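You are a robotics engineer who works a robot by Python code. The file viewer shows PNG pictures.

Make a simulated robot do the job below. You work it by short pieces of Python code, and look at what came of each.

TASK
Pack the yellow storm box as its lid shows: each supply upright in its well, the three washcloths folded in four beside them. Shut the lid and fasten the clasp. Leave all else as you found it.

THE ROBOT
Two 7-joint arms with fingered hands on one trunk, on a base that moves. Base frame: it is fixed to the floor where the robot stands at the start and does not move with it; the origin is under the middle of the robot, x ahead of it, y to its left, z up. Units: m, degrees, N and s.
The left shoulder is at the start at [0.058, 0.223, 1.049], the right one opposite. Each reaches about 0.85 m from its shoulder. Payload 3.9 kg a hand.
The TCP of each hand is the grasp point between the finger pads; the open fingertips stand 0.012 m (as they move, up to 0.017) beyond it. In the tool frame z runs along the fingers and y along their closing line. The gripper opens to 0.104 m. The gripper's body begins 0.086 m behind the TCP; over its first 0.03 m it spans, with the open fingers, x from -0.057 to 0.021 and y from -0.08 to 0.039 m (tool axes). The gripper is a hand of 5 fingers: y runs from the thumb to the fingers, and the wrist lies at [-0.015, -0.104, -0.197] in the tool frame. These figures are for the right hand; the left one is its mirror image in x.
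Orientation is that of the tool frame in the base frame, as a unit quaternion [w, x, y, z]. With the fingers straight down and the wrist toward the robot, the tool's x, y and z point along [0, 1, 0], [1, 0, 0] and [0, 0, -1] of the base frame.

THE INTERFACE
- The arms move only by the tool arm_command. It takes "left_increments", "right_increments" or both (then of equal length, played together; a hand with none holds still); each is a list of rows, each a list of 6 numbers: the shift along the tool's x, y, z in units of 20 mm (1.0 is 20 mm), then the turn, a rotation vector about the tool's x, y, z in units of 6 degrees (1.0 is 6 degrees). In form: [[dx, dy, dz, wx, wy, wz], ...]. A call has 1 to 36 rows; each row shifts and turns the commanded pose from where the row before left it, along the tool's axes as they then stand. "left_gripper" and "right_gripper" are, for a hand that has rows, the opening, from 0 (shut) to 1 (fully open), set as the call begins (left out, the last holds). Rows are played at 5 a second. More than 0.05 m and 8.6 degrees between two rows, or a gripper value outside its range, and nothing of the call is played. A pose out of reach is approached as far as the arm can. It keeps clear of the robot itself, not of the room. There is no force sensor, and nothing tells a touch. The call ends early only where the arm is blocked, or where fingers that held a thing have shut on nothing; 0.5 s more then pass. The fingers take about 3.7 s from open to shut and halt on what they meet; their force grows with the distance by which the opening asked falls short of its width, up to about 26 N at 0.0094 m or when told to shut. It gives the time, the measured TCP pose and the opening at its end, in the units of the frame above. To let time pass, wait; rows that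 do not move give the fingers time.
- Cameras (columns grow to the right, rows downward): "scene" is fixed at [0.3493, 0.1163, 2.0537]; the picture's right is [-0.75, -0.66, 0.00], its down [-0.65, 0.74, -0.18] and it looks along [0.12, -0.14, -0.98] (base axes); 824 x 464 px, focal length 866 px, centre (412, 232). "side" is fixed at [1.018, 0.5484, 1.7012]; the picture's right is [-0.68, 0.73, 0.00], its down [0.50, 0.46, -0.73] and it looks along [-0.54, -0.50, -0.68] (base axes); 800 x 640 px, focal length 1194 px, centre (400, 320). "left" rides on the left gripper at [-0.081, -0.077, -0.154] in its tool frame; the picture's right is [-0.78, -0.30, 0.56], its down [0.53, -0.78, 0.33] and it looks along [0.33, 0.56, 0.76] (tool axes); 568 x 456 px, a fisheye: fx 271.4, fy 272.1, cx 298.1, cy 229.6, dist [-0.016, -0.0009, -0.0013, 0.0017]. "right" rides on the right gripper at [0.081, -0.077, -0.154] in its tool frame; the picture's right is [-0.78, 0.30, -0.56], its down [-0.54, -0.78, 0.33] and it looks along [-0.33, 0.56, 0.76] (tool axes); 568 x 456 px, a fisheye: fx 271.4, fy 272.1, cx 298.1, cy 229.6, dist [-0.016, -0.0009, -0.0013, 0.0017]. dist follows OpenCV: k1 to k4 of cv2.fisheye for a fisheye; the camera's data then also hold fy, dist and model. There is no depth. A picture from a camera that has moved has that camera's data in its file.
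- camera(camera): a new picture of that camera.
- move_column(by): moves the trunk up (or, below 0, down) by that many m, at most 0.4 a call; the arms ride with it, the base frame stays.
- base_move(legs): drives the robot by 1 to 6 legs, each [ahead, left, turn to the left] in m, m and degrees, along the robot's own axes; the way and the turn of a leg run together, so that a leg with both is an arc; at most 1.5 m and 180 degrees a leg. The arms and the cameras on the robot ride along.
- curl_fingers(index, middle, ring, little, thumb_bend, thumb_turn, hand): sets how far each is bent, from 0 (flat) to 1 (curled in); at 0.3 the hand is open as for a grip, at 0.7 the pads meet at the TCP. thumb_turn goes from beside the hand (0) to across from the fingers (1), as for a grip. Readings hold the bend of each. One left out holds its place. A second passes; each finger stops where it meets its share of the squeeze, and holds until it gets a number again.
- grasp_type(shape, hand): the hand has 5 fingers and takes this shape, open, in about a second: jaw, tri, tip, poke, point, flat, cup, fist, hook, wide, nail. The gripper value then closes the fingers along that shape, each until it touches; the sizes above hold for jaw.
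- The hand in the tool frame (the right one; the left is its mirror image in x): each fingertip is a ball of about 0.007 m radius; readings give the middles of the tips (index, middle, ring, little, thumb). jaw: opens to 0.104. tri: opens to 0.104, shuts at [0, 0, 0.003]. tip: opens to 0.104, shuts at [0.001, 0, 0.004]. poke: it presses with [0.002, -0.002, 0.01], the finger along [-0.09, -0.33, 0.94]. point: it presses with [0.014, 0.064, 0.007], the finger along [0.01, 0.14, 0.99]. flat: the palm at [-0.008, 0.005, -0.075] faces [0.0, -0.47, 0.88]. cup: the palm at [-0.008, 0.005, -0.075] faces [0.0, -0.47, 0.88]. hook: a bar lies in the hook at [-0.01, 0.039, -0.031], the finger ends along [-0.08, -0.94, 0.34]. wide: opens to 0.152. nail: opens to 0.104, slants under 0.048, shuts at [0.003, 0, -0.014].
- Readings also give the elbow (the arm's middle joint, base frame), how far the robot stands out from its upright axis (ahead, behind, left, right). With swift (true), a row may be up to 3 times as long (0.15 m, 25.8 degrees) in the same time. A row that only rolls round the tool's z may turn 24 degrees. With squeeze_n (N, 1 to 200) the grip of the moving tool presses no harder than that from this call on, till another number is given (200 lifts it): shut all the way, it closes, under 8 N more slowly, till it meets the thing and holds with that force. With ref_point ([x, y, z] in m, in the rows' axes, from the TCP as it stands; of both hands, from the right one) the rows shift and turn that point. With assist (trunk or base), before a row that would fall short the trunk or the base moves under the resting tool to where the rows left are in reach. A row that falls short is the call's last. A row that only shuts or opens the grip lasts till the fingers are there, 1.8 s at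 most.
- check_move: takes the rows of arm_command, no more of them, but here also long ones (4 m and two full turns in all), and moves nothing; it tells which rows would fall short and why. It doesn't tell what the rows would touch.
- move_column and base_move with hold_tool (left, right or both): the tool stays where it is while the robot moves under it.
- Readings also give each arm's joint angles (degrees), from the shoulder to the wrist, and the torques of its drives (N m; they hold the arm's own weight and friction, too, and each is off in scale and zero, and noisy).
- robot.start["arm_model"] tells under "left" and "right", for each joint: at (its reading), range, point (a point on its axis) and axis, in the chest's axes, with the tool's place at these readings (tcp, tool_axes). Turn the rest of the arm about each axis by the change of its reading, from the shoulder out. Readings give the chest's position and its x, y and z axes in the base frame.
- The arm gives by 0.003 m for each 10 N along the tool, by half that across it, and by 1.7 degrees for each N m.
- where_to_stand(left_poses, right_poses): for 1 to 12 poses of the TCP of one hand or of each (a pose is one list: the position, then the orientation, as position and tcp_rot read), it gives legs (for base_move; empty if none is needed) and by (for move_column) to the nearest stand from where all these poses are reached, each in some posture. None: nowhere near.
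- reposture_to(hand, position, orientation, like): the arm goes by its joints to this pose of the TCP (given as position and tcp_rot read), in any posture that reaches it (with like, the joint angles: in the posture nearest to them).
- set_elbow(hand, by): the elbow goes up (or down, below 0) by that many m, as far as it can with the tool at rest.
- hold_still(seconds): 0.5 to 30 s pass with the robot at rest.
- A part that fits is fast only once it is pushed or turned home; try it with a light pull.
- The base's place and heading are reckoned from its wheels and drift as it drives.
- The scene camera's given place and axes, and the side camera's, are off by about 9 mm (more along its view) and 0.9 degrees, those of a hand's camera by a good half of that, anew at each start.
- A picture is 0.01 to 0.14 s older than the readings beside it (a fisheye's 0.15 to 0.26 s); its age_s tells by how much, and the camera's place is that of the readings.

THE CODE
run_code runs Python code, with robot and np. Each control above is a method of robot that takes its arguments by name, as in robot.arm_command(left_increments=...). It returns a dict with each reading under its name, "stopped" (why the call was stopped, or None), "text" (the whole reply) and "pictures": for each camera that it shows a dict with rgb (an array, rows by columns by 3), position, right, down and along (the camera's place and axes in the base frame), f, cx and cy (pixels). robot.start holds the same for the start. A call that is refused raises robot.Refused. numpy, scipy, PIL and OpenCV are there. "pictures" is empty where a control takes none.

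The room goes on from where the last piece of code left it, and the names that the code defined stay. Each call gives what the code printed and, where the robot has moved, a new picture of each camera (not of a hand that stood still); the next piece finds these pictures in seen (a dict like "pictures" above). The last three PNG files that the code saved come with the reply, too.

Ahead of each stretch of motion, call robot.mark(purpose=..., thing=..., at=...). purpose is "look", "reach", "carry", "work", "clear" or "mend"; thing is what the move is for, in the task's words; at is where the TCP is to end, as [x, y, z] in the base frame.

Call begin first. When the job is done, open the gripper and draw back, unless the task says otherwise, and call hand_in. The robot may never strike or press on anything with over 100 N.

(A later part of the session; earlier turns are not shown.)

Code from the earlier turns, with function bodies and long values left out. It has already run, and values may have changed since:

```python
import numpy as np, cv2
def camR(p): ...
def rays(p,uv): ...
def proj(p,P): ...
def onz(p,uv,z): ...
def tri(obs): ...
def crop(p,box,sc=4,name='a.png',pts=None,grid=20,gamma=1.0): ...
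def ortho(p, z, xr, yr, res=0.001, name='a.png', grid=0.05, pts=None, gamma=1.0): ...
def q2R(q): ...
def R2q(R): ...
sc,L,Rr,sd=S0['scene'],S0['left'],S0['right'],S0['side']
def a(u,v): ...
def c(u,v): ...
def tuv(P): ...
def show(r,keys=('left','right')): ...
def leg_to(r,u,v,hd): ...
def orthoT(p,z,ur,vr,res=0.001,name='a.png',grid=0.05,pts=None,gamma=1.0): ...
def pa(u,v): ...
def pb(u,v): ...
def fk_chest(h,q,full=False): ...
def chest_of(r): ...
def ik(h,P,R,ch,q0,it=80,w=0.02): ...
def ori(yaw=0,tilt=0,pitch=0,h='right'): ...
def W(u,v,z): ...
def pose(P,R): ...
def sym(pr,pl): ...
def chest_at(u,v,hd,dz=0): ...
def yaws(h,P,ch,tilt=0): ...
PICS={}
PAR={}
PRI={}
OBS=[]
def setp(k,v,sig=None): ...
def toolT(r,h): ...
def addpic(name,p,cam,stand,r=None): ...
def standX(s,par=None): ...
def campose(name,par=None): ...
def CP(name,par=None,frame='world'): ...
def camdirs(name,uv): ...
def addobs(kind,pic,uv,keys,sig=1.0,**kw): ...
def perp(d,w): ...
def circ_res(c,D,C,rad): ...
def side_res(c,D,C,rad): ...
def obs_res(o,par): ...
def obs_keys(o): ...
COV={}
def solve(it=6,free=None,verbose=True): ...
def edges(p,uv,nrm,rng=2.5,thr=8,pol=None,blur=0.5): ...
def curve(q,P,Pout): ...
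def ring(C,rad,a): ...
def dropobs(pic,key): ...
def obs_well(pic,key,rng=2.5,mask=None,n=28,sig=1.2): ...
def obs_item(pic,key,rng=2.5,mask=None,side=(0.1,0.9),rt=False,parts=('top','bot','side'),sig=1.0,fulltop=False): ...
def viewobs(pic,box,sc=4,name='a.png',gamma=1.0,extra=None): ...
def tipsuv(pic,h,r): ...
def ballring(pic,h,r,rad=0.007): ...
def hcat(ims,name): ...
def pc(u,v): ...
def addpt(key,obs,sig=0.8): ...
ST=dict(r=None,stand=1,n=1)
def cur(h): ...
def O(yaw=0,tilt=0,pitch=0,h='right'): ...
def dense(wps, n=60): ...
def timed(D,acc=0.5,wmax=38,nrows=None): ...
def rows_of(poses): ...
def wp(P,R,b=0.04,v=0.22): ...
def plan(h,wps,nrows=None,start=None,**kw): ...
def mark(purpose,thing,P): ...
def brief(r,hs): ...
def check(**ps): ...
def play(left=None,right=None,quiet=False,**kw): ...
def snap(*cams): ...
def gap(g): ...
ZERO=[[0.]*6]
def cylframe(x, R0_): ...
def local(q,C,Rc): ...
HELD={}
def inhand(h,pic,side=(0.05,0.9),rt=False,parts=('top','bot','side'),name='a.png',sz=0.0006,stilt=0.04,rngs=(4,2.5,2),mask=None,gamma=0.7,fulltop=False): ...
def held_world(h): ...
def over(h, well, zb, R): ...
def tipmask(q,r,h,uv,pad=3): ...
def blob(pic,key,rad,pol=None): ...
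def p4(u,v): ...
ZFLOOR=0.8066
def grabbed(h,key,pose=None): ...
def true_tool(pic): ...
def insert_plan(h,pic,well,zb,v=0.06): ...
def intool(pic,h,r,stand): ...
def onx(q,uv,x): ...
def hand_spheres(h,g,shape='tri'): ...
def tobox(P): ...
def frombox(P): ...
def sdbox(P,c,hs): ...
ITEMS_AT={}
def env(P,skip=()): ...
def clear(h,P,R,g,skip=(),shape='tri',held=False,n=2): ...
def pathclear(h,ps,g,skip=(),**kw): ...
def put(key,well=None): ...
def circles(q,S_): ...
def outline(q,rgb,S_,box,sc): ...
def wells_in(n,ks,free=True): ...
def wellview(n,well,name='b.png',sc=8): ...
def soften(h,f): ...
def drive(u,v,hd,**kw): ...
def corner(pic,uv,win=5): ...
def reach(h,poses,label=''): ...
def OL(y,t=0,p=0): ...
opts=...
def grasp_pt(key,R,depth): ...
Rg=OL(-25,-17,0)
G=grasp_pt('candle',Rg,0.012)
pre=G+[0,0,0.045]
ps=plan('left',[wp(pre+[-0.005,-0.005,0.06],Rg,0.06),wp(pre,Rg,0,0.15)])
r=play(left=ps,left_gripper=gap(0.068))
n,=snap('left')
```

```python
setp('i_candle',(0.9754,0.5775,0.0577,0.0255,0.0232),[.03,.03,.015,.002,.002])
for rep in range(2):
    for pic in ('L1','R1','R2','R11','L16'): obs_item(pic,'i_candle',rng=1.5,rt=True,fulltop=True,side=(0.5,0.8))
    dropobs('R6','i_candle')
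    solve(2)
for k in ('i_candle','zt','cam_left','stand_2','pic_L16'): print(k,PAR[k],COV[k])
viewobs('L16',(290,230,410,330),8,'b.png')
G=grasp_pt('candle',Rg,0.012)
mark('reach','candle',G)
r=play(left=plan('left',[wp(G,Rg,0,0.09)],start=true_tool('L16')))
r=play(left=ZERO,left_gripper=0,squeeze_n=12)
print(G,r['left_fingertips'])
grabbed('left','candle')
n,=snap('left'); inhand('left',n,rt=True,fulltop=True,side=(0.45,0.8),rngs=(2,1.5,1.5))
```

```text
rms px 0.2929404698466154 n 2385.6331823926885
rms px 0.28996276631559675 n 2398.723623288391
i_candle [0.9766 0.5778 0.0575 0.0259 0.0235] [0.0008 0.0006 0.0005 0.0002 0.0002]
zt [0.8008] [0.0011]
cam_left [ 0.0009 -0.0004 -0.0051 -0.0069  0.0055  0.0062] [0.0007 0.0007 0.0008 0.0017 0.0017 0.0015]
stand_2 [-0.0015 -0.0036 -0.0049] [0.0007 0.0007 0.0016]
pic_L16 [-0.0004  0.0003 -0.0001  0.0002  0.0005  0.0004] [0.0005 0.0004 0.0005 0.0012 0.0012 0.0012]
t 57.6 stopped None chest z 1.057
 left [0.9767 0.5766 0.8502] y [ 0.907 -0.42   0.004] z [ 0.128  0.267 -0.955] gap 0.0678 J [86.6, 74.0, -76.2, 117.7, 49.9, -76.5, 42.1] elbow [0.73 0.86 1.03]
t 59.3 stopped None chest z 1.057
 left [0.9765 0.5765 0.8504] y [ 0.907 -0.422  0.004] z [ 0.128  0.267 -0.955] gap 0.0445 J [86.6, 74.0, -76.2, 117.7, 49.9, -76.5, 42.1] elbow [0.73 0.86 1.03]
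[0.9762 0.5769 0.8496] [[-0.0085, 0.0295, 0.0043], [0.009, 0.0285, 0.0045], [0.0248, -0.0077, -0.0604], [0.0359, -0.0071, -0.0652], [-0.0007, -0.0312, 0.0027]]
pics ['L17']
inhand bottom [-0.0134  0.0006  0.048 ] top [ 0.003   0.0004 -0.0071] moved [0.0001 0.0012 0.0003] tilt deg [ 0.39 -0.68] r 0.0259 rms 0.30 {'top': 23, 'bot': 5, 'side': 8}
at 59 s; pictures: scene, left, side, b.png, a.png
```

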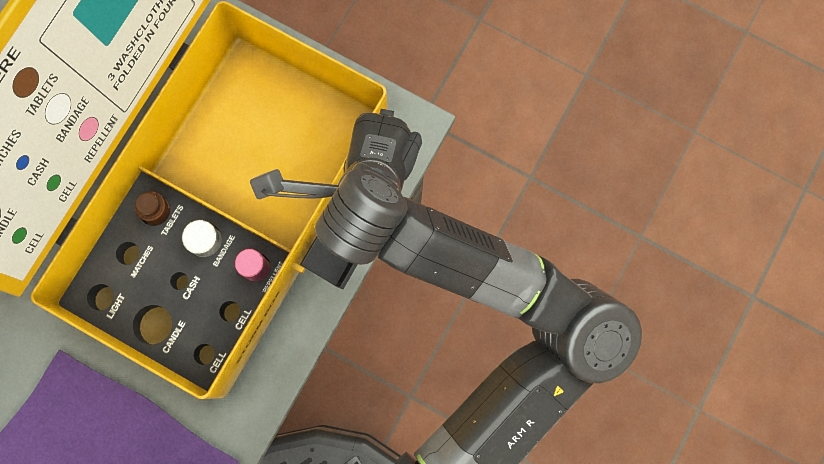

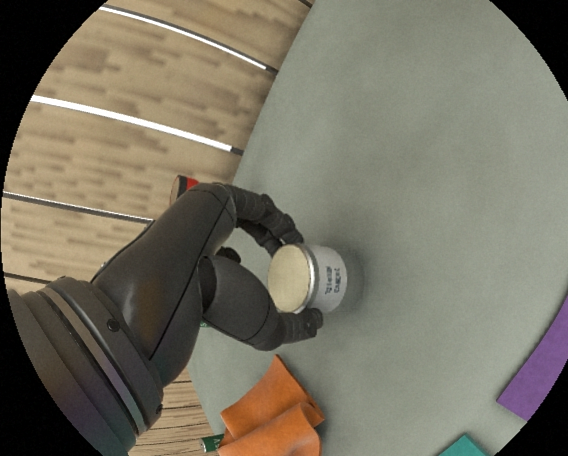

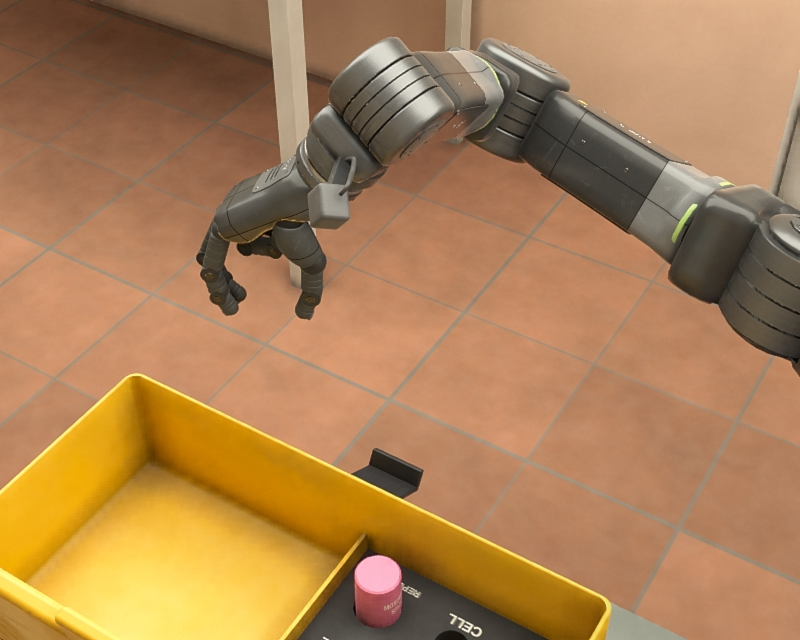

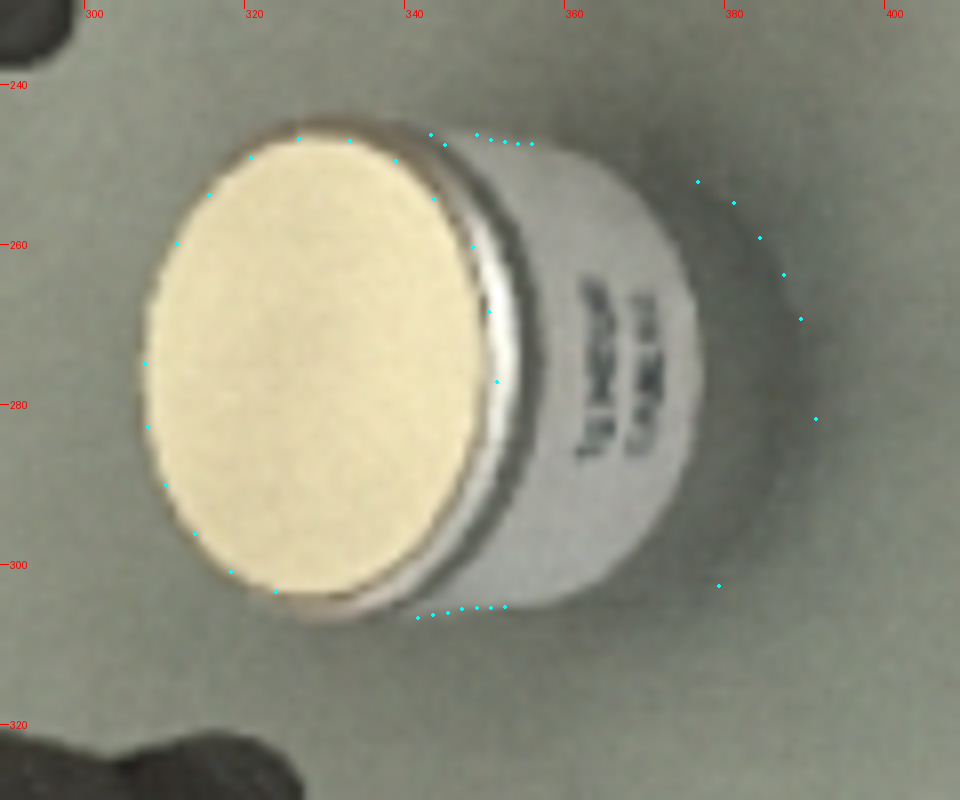

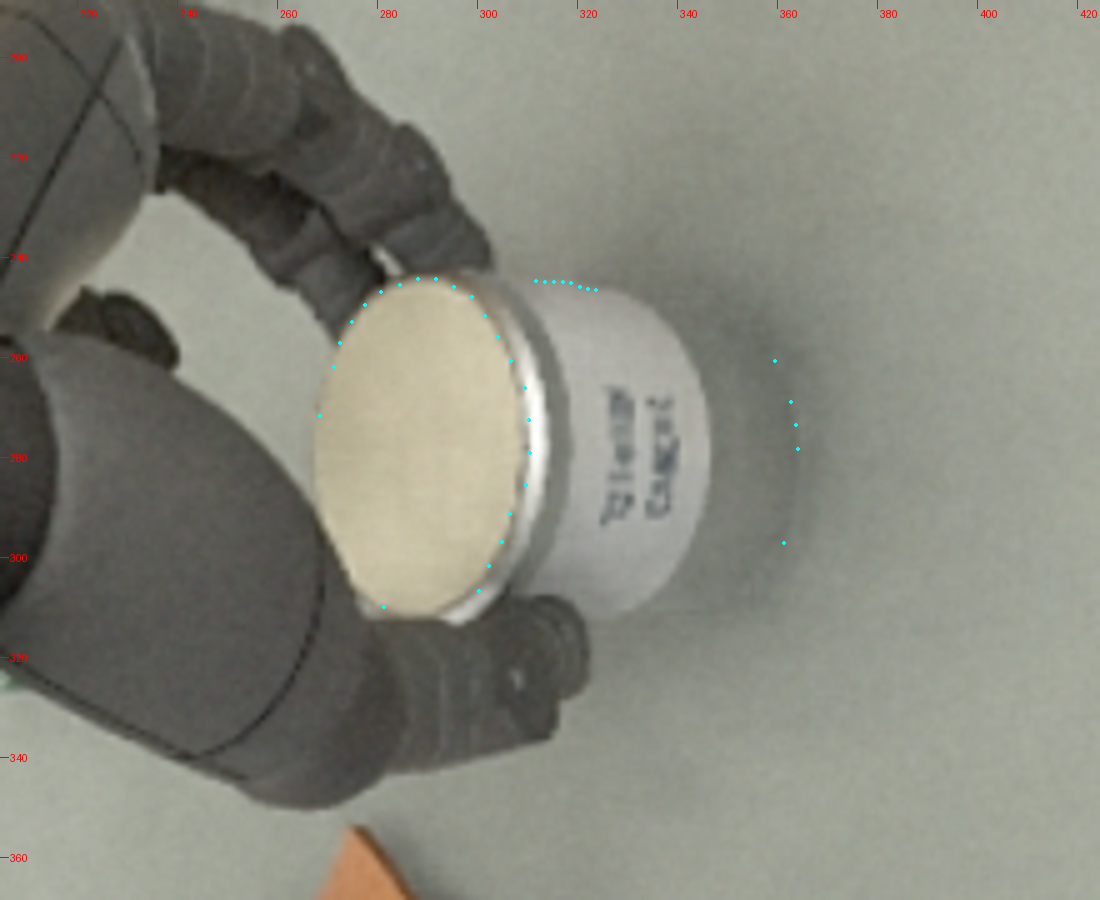

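```python
ITEMS_AT.pop('candle',None); soften('left',0.3); Href=dict(HELD['left'])
Ph,Rh=over('left','candle',PAR['zf'][0]+0.014,OL(-32,-17,0))
P0,R0_=cur('left')
ps=plan('left',[wp(P0+[0,0,0.07],R0_,0.05,0.18),wp([0.78,0.31,1.01],Rh,0.1),wp([Ph[0],Ph[1]-0.004,1.005],Rh,0.05),wp(Ph,Rh,0,0.13)])
pathclear('left',ps,0.05,held=True); t=check(left=ps)
if 'every row is in reach' in t:
    mark('carry','candle',Ph); r=play(left=ps)
    n,=snap('left'); print(r['left_fingertips'])
    hcat([crop(PICS['L17']['p'],(260,230,385,330),7,None,gamma=0.6,grid=10),crop(PICS[n]['p'],(260,230,385,330),7,None,gamma=0.6,grid=10)],'a.png')
```

```text
clear mm (row): [(3.3, 'table', 1), (11.1, 'leftw', 15), (14.6, 'foam', 18), (48.0, 'floor', 18), (66.9, 'lid', 12), (83.0, 'back', 13)]
check: every row is in reach
left fingertips at the last pose, as now bent (base frame): [[0.696, 0.284, 0.897], [0.702, 0.301, 0.903], [0.668, 0.31, 0.968], [0.671, 0.318, 0.977], [0.643, 0.314, 0.901]]
t 63.4 stopped None chest z 1.057
 left [0.715  0.1641 0.9039] y [ 0.848 -0.53   0.002] z [ 0.157  0.249 -0.956] gap 0.0440 J [116.7, -6.0, -96.5, 95.6, 69.6, -97.9, 88.0] elbow [0.76 0.44 1.14]
pics ['L18']
[[-0.0085, 0.0295, 0.0043], [0.0089, 0.0276, 0.004], [0.0251, -0.0049, -0.0646], [0.0369, -0.0057, -0.0698], [-0.0007, -0.0312, 0.0027]]
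at 63 s; pictures: scene, left, side, a.png
```

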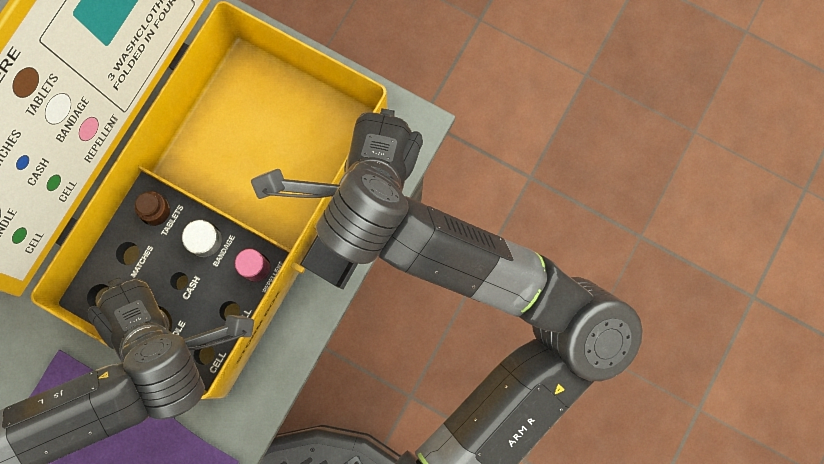

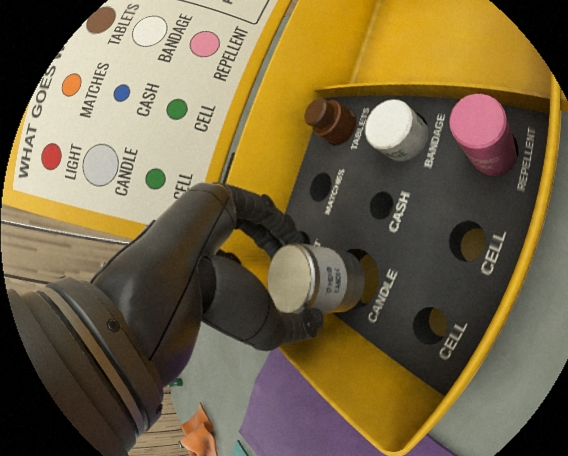

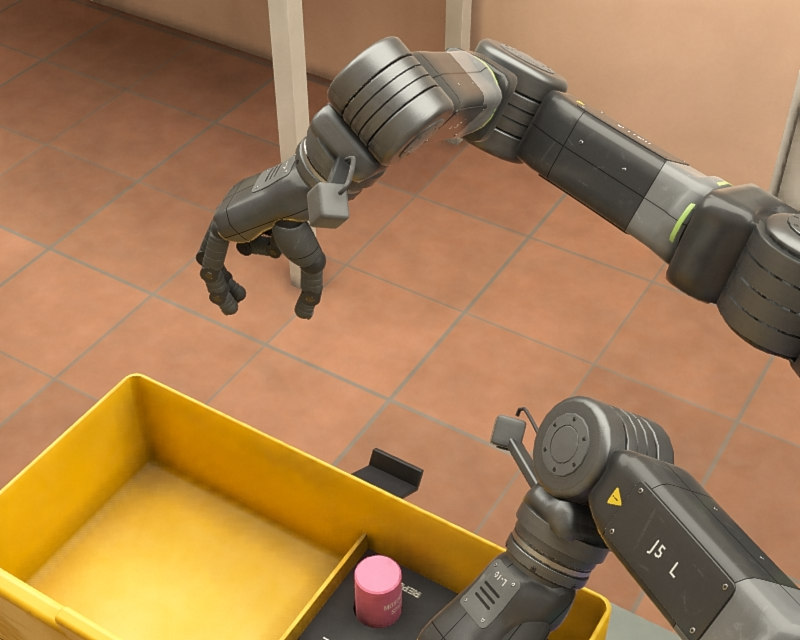

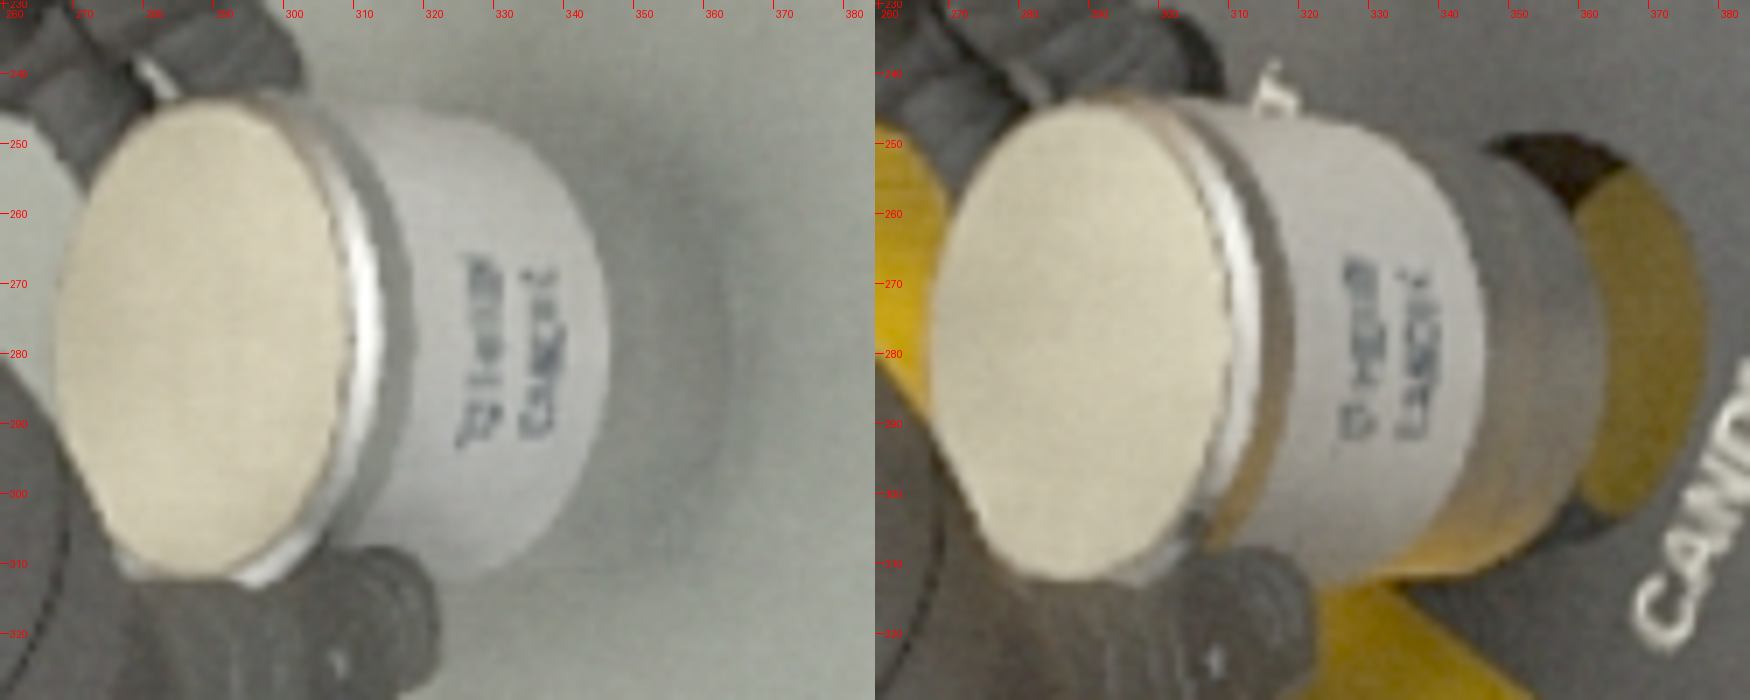

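```python
for k,rad in (('dgM',10),('dgL',9.7),('dpink',13.5),('dwhite',16),('dblue',8),('orange',10),('red',11.5)):
    uv=blob('L18',k,rad); print(k,(uv-proj(CP('L18'),PAR[k])[0]).round(1)); addobs('pt','L18',uv,[k],0.8)
obs_well('L18','w_candle',rng=3,n=60,mask=lambda uv,P:uv[:,0]>366)
wells_in('L18',('cash','cellM','cellL','matches'))
for k in ('cam_left','stand_2','zf','zt','w_candle'): print(k,PAR[k])
def regrab(h,key,pic):
    old=HELD[h]; e=PICS[pic]; grabbed(h,key,true_tool(pic))
regrab('left','candle','L17')
inhand('left','L18',rt=True,fulltop=True,side=(0.3,0.8),rngs=(2,1.5,1.5),stilt=0.015); wellview('L18','candle')
```

```text
dgM [6.4 1.7]
dgL [6.4 0.6]
dpink [5.6 2.4]
dwhite [3.2 1. ]
dblue [5.8 1.2]
orange [5.9 1. ]
red [6.4 0.6]
rms px 0.30862660167095857 n 2491.8276528800293
pic corr [-0.0002 -0.0001  0.0023  0.0002 -0.0029  0.0001]
cam_left [ 0.0004 -0.0006 -0.0062 -0.0086  0.0036  0.0067]
stand_2 [-0.0018 -0.0038 -0.0062]
zf [0.8388]
zt [0.7997]
w_candle [0.7178 0.1646 0.0274]
inhand bottom [-0.0111  0.0002  0.0482] top [ 0.0038  0.0001 -0.0074] moved [ 0.0014  0.0005 -0.001 ] tilt deg [ 1.89 -1.22] r 0.0262 rms 0.21 {'top': 24, 'bot': 18, 'side': 11}
bottom [0.7169 0.1668 0.8572] axis [-0.0252 -0.0301  0.9992] well [0.7178 0.1646 0.0274] off mm [-0.9  2.2]
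at 63 s; pictures: a.png, b.png
```

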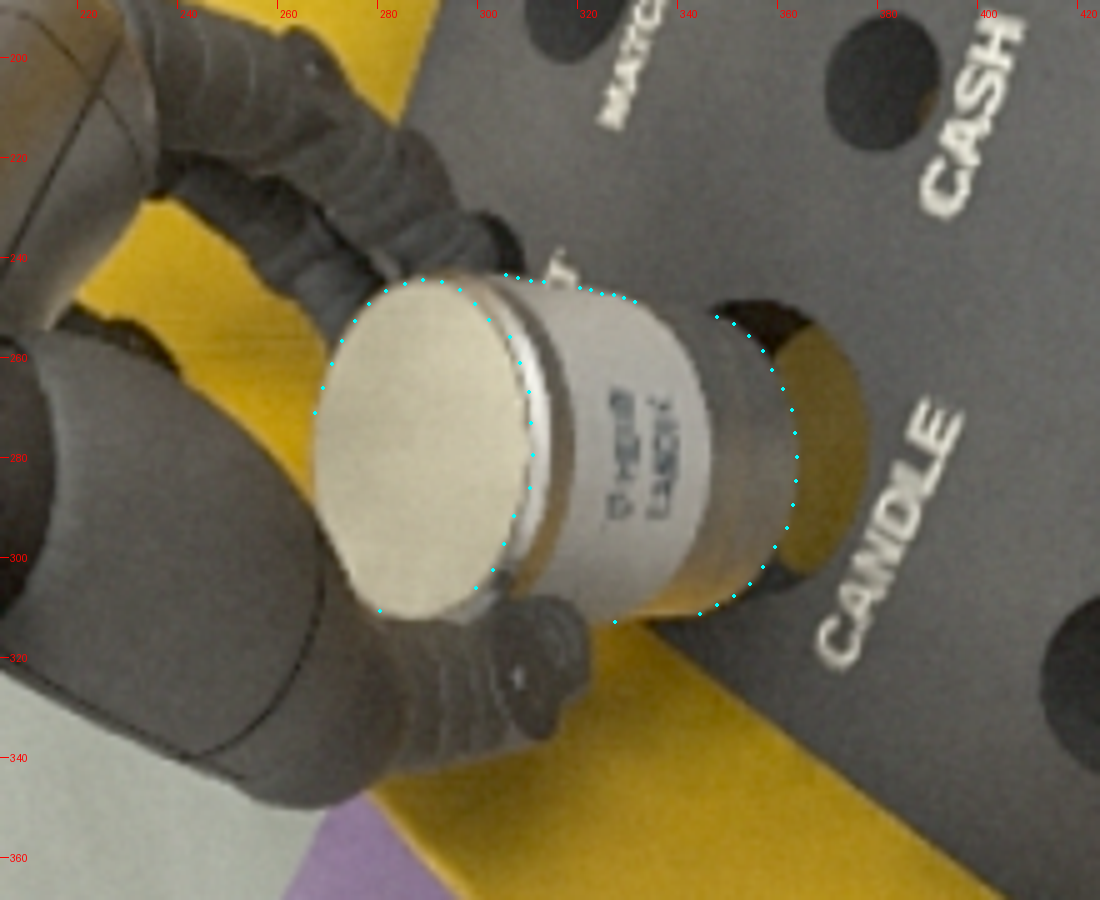

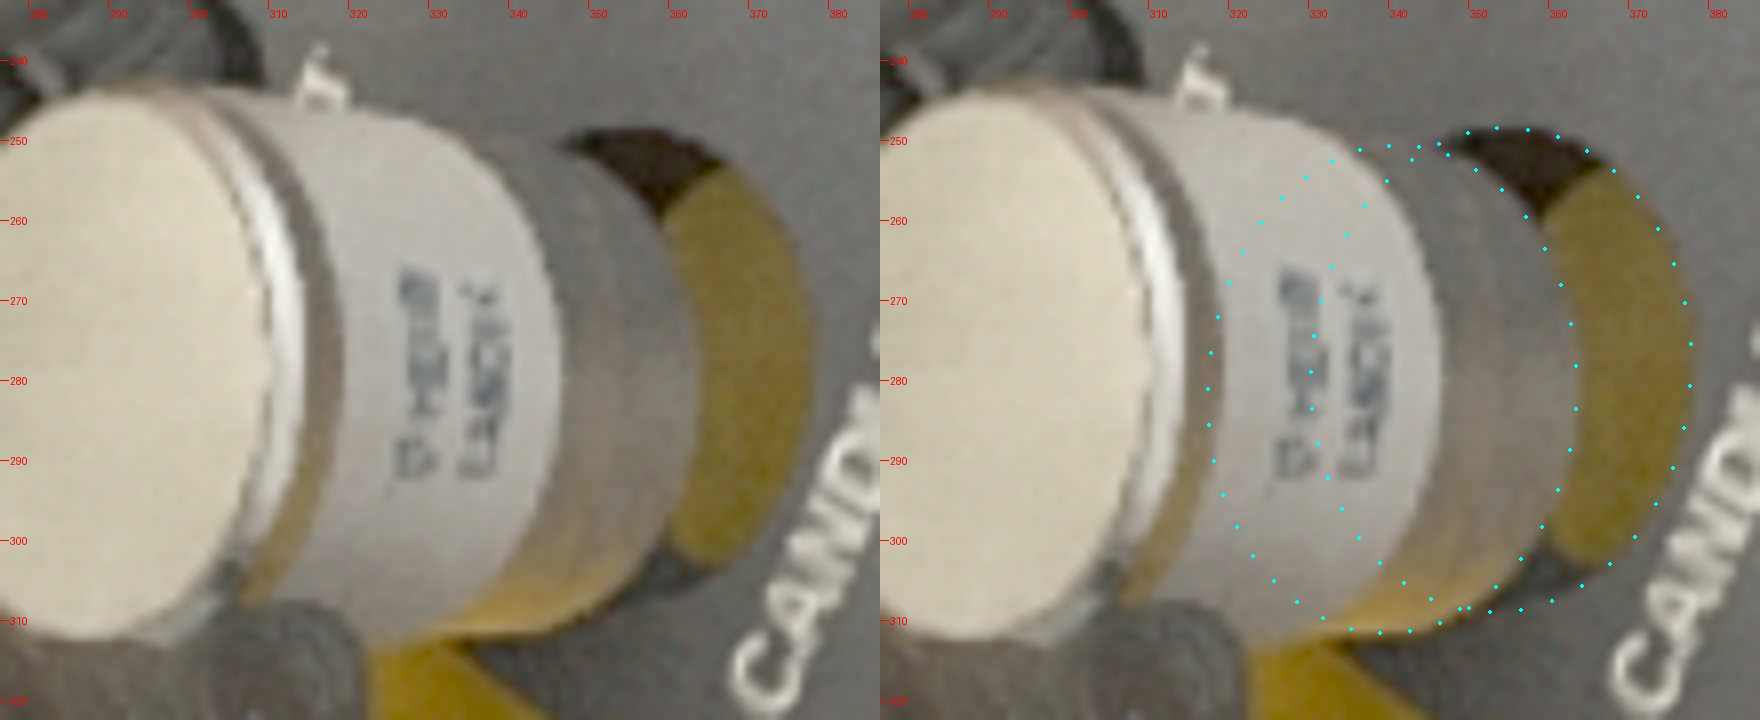

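```python
m,=snap('scene')
g0=cv2.cvtColor(sc['rgb'],cv2.COLOR_RGB2GRAY).astype(np.float32); g1=cv2.cvtColor(PICS[m]['p']['rgb'],cv2.COLOR_RGB2GRAY).astype(np.float32)
def shift(g0,g1,box):
    A_=g0[box[1]:box[3],box[0]:box[2]]; B_=g1[box[1]:box[3],box[0]:box[2]]
    _,Wm=cv2.findTransformECC(A_,B_,np.eye(2,3,dtype=np.float32),cv2.MOTION_TRANSLATION); return Wm[:,2].round(2)
print('lid',shift(g0,g1,(0,50,100,200)),'box corner',shift(g0,g1,(195,0,260,40)),'rim',shift(g0,g1,(25,270,60,320)))
PRI['pic_L18']=(np.zeros(6),np.array([.005]*3+[.01]*3))
solve(5)
for k in ('pic_L18','pic_L15','pic_L16','cam_left','cam_right','stand_2','zf','zt','w_candle'): print(k,PAR[k],COV[k])
for o in OBS:
    if o['pic']=='L18': print(o['keys'],(obs_res(o,PAR)*o['sig']).round(1) if o['kind']=='pt' else np.sqrt(np.mean((obs_res(o,PAR)*o['sig'])**2)).round(2))
print(true_tool('L18')[0],cur('left')[0])
viewobs('L18',(20,0,300,220),5,'a.png')
```

```text
pics ['sc19']
lid [ 0.03 -0.03] box corner [ 0.22 -0.3 ] rim [ 0.06 -0.23]
rms px 0.286168530255897 n 2516.2312467355964
pic_L18 [-0.0012 -0.0004  0.0073  0.0028  0.0008  0.0024] [0.001  0.0011 0.0011 0.003  0.0036 0.0026]
pic_L15 [-0.0001 -0.0003 -0.0003 -0.0003  0.0005 -0.002 ] [0.0004 0.0004 0.0004 0.001  0.001  0.0011]
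pic_L16 [-0.0004  0.0003 -0.0001  0.0002  0.0005  0.0004] [0.0005 0.0004 0.0005 0.0012 0.0012 0.0012]
cam_left [ 0.0009 -0.0005 -0.0052 -0.0072  0.0055  0.0063] [0.0007 0.0007 0.0008 0.0017 0.0016 0.0014]
cam_right [ 0.      0.0019  0.0001  0.002   0.0012 -0.0007] [0.0005 0.0005 0.0007 0.0013 0.0014 0.0011]
stand_2 [-0.0015 -0.0036 -0.0048] [0.0007 0.0007 0.0016]
zf [0.8406] [0.0009]
zt [0.8008] [0.0011]
w_candle [0.7174 0.1648 0.0273] [0.0005 0.0005 0.0001]
['dgM'] [ 0.1 -0.2]
['dgL'] [-0.1 -0. ]
['dpink'] [ 0.2 -0.2]
['dwhite'] [-0.5  1.7]
['dblue'] [-0.1  0. ]
['orange'] [ 0.  -0.2]
['red'] [-0.  -0.4]
['w_cash'] 0.15
['w_cellM'] 0.33
['w_cellL'] 0.2
['w_matches'] 0.13
[0.7135 0.1643 0.9113] [0.715  0.1641 0.9039]
at 63 s; pictures: a.png
```

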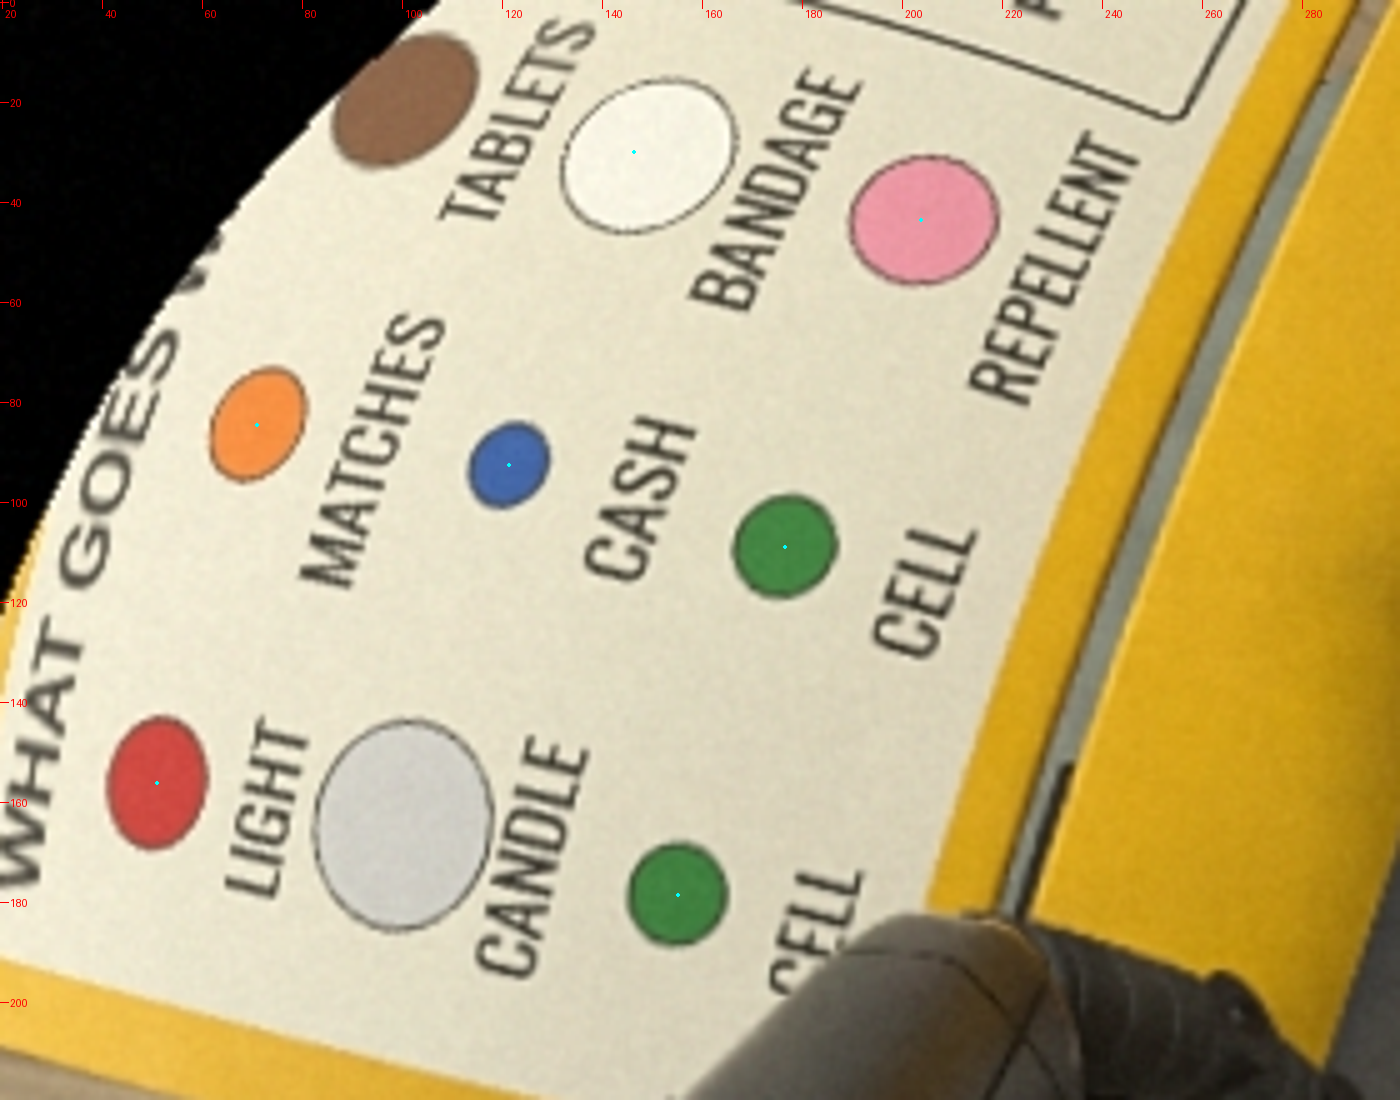

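```python
n,=snap('left'); print(PICS[n]['p']['age_s'],PICS['L18']['p']['age_s'],PICS[n]['tool'][0],PICS['L18']['tool'][0])
for k,rad in (('dgM',10),('dgL',9.7),('dpink',13.5),('dblue',8),('orange',10),('red',11.5)):
    uv=blob(n,k,rad); print(k,(uv-proj(CP(n),PAR[k])[0]).round(1),uv.round(1)); addobs('pt',n,uv,[k],0.8)
dropobs('L18','dwhite')
PRI['pic_'+n]=(np.zeros(6),np.array([.001]*3+[.002]*3))
wells_in(n,('cash','cellM','cellL','matches'))
regrab('left','candle','L17')
inhand('left',n,rt=True,fulltop=True,side=(0.3,0.8),rngs=(2,1.5,1.5),stilt=0.015,name=None); wellview(n,'candle')
```

```text
pics ['L20']
0.255 0.255 [0.7171 0.1675 0.9039] [0.7171 0.1675 0.9039]
dgM [6.2 1.7] [176.5 108.8]
dgL [6.3 0.7] [155.  178.5]
dpink [6.1 2.5] [204.3  43.6]
dblue [5.9 1.3] [121.3  92.6]
orange [5.6 1.2] [71.  84.5]
red [5.9 0.9] [ 51.  156.2]
rms px 0.28586609278152875 n 2625.5028101628363
pic corr [-0.0009  0.      0.0046  0.0003 -0.0032  0.0004]
inhand bottom [-0.0115  0.0002  0.0484] top [ 0.0033 -0.     -0.0072] moved [ 0.0015  0.0007 -0.0001] tilt deg [ 1.91 -1.4 ] r 0.0261 rms 0.19 {'top': 23, 'bot': 18, 'side': 12}
bottom [0.7162 0.1669 0.8594] axis [-0.0288 -0.0303  0.9991] well [0.7176 0.1647 0.0273] off mm [-1.5  2.2]
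at 63 s; pictures: b.png
```

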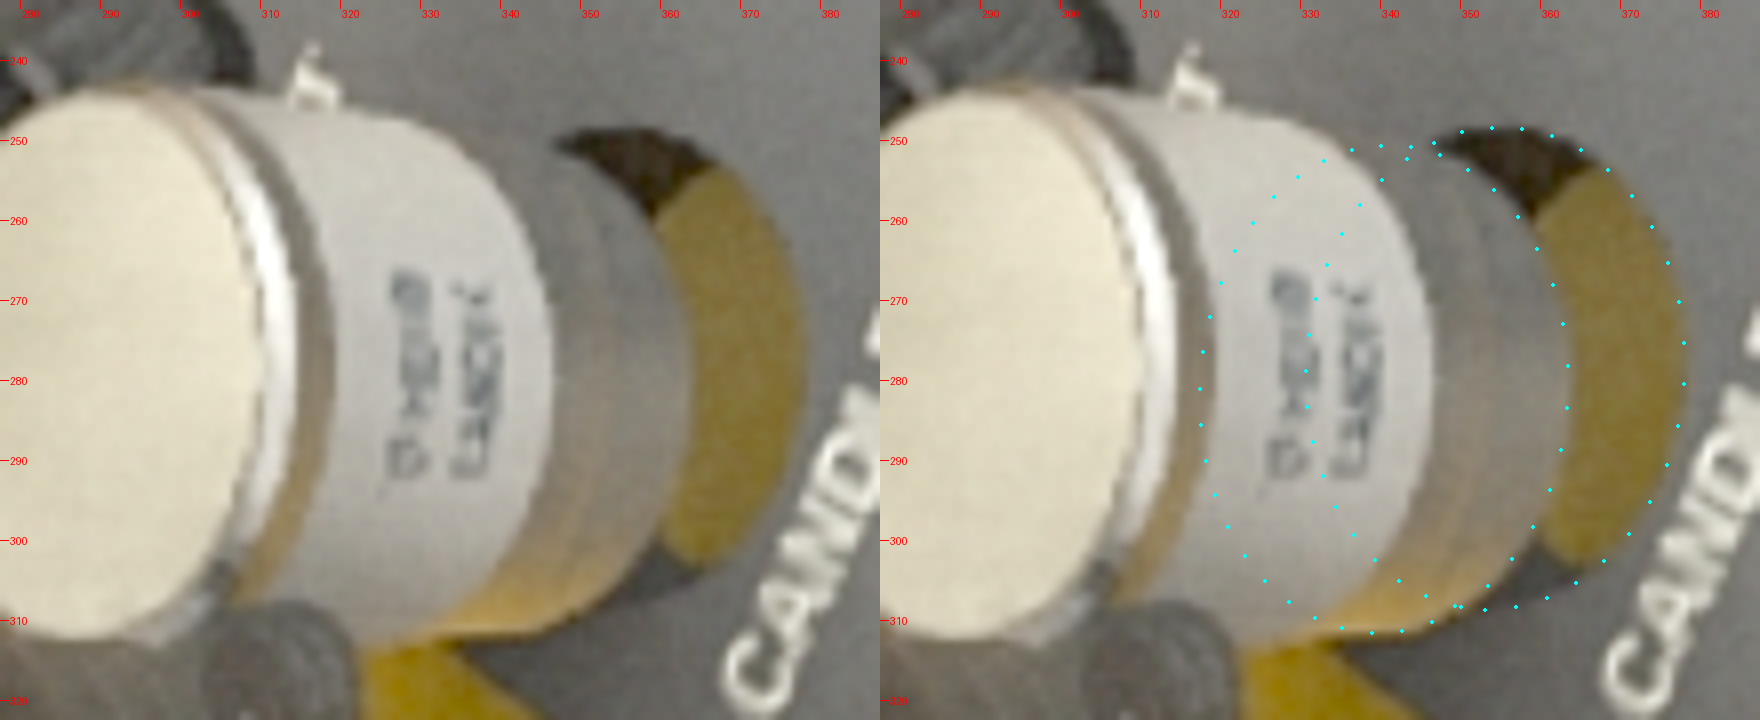

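```python
print(PICS['L18']['r']['time'],PICS['L20']['r']['time'],ST['r']['time'])
r=robot.hold_still(seconds=0.5); ST['r']=r; brief(r,['left'])
n,=snap('left')
for k,rad in (('dgM',10),('dgL',9.7),('dpink',13.5),('dblue',8),('orange',10),('red',11.5)):
    uv=blob(n,k,rad); print(k,(uv-proj(CP(n),PAR[k])[0]).round(1),uv.round(1))
```

```text
63.4 63.4 63.4
t 63.9 stopped None chest z 1.057
 left [0.7142 0.1645 0.9042] y [ 0.848 -0.53   0.002] z [ 0.158  0.249 -0.956] gap 0.0440 J [116.7, -6.0, -96.5, 95.7, 69.6, -98.0, 88.1] elbow [0.76 0.44 1.14]
pics ['L21']
dgM [-0.7  0.1] [171.3 107.2]
dgL [-0.5 -0.1] [149.8 177.2]
dpink [-0.5  0.3] [199.2  41.8]
dblue [-0.6  0.2] [116.4  91.4]
orange [-0.2  0.6] [66.8 83.7]
red [0.2 0.4] [ 46.8 155.3]
at 64 s; pictures: scene, side
```

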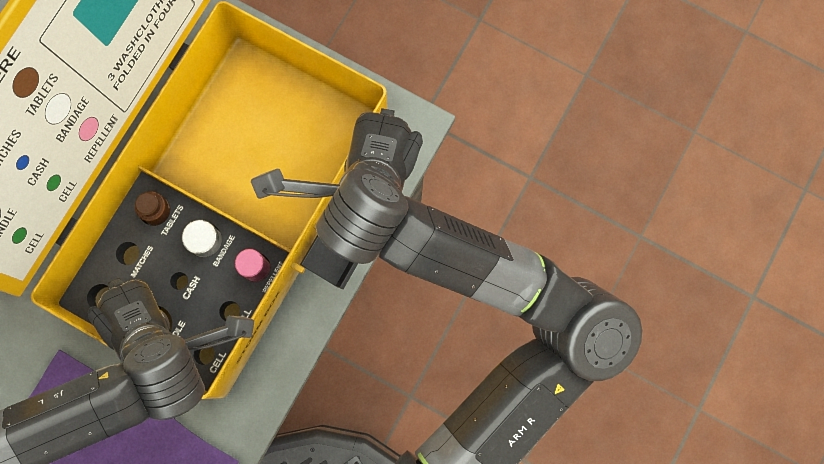

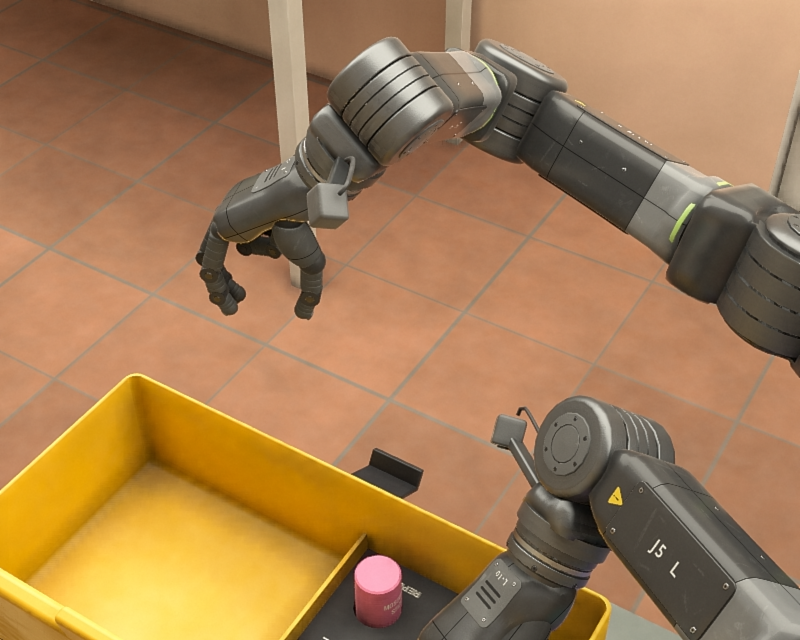

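```python
OBS[:]=[o for o in OBS if o['pic'] not in('L18','L20')]
_play=play
def play(left=None,right=None,settle=False,**kw):
    t0=ST['r']['time']; n=max((len(p)-1 if isinstance(p[0],tuple) else len(p)) for p in (left,right) if p is not None)
    r=_play(left,right,**kw)
    if settle and not r['stopped'] and r['time']-t0-0.2*n<0.85: r=robot.hold_still(seconds=0.5); ST['r']=r
    return r
for k,rad in (('dgM',10),('dgL',9.7),('dpink',13.5),('dblue',8),('orange',10),('red',11.5)): addobs('pt','L21',blob('L21',k,rad),[k],0.8)
wells_in('L21',('cash','cellM','cellL','matches'))
for k in ('cam_left','stand_2','zf','zt','w_candle'): print(k,PAR[k])
regrab('left','candle','L17')
inhand('left','L21',rt=True,fulltop=True,side=(0.3,0.8),rngs=(2,1.5,1.5),stilt=0.015,name=None); wellview('L21','candle')
```

```text
rms px 0.28904875532997804 n 2511.385251936038
pic corr [-0.0004  0.0001  0.0004  0.0004 -0.0001  0.0001]
cam_left [ 0.001  -0.0005 -0.0058 -0.0078  0.0045  0.0058]
stand_2 [-0.0019 -0.0032 -0.0062]
zf [0.8406]
zt [0.8009]
w_candle [0.7176 0.1649 0.0273]
inhand bottom [-0.0122 -0.0002  0.0479] top [ 0.0029 -0.0005 -0.0076] moved [0.0012 0.0005 0.0002] tilt deg [ 1.64 -1.36] r 0.0260 rms 0.19 {'top': 23, 'bot': 18, 'side': 13}
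bottom [0.7148 0.1671 0.8553] axis [-0.0243 -0.0258  0.9994] well [0.7176 0.1649 0.0273] off mm [-2.8  2.2]
at 64 s; pictures: b.png
```

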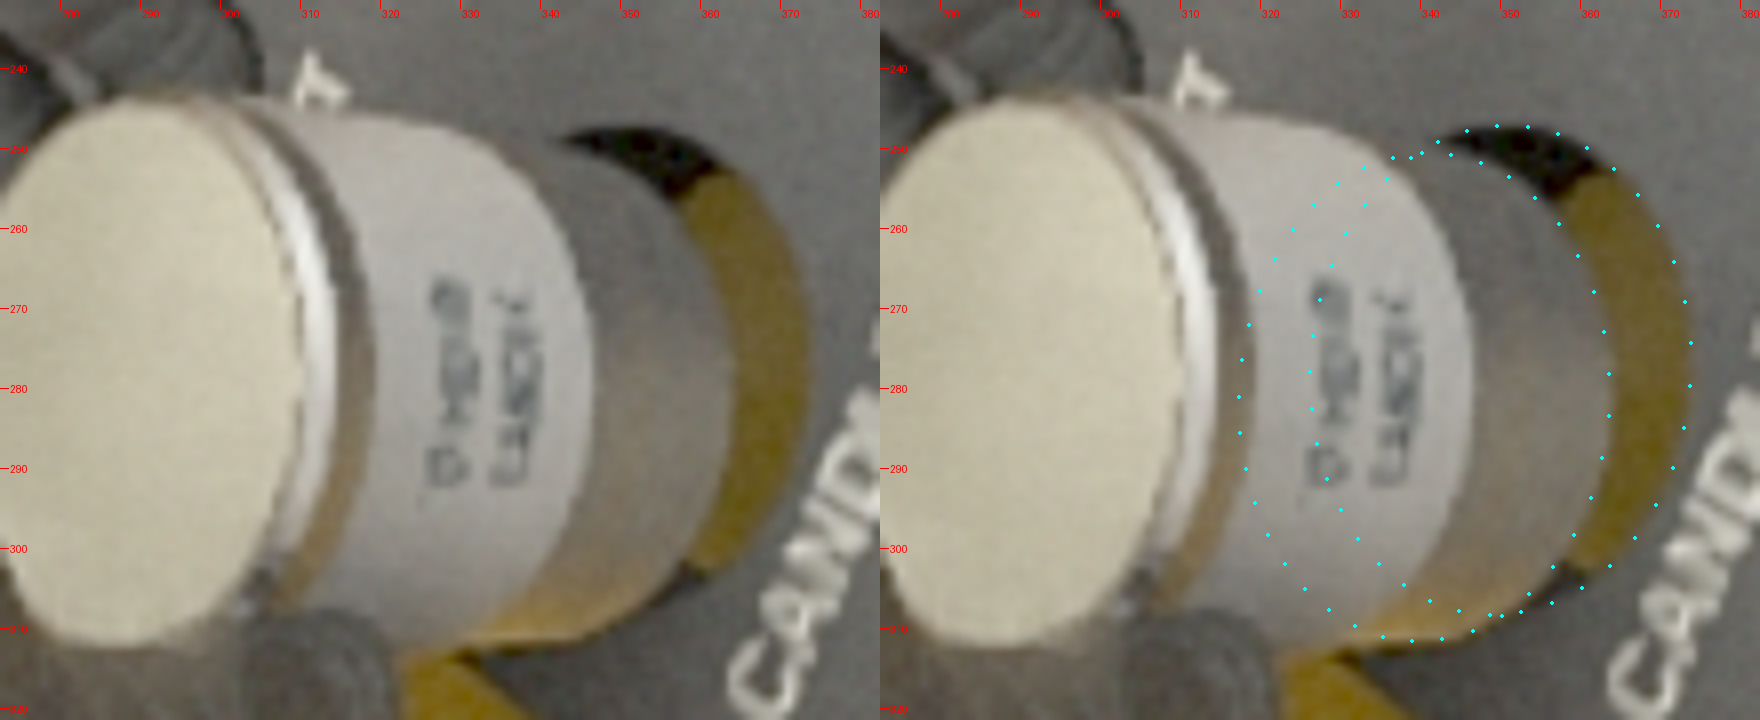

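```python
soften('left',0.25); H_=HELD['left']; H_['C']=H_['C']-np.array([0.0005,0,0])
ps,Pe=insert_plan('left','L21','candle',ZFLOOR+0.002,v=0.05)
pathclear('left',ps,0.059)
mark('carry','candle',Pe); r=play(left=ps)
n,=snap('left'); hcat([crop(PICS['L21']['p'],(260,230,385,330),7,None,gamma=0.6,grid=10),crop(PICS[n]['p'],(260,230,385,330),7,None,gamma=0.6,grid=10)],'a.png')
```

```text
bottom now [0.7146 0.1667 0.8551] well [0.7176 0.1649 0.0273] turn deg 0.45 TCP end [0.7168 0.1635 0.8581]
clear mm (row): [(4.8, 'foam', 6), (10.2, 'leftw', 5), (38.2, 'floor', 6), (43.8, 'table', 6), (76.5, 'front', 2)]
t 65.5 stopped None chest z 1.057
 left [0.7173 0.1628 0.8578] y [ 0.847 -0.532  0.002] z [ 0.153  0.24  -0.959] gap 0.0440 J [106.5, -5.6, -95.7, 96.0, 59.7, -100.4, 88.1] elbow [0.77 0.44 1.08]
pics ['L22']
at 65 s; pictures: scene, left, side, a.png
```

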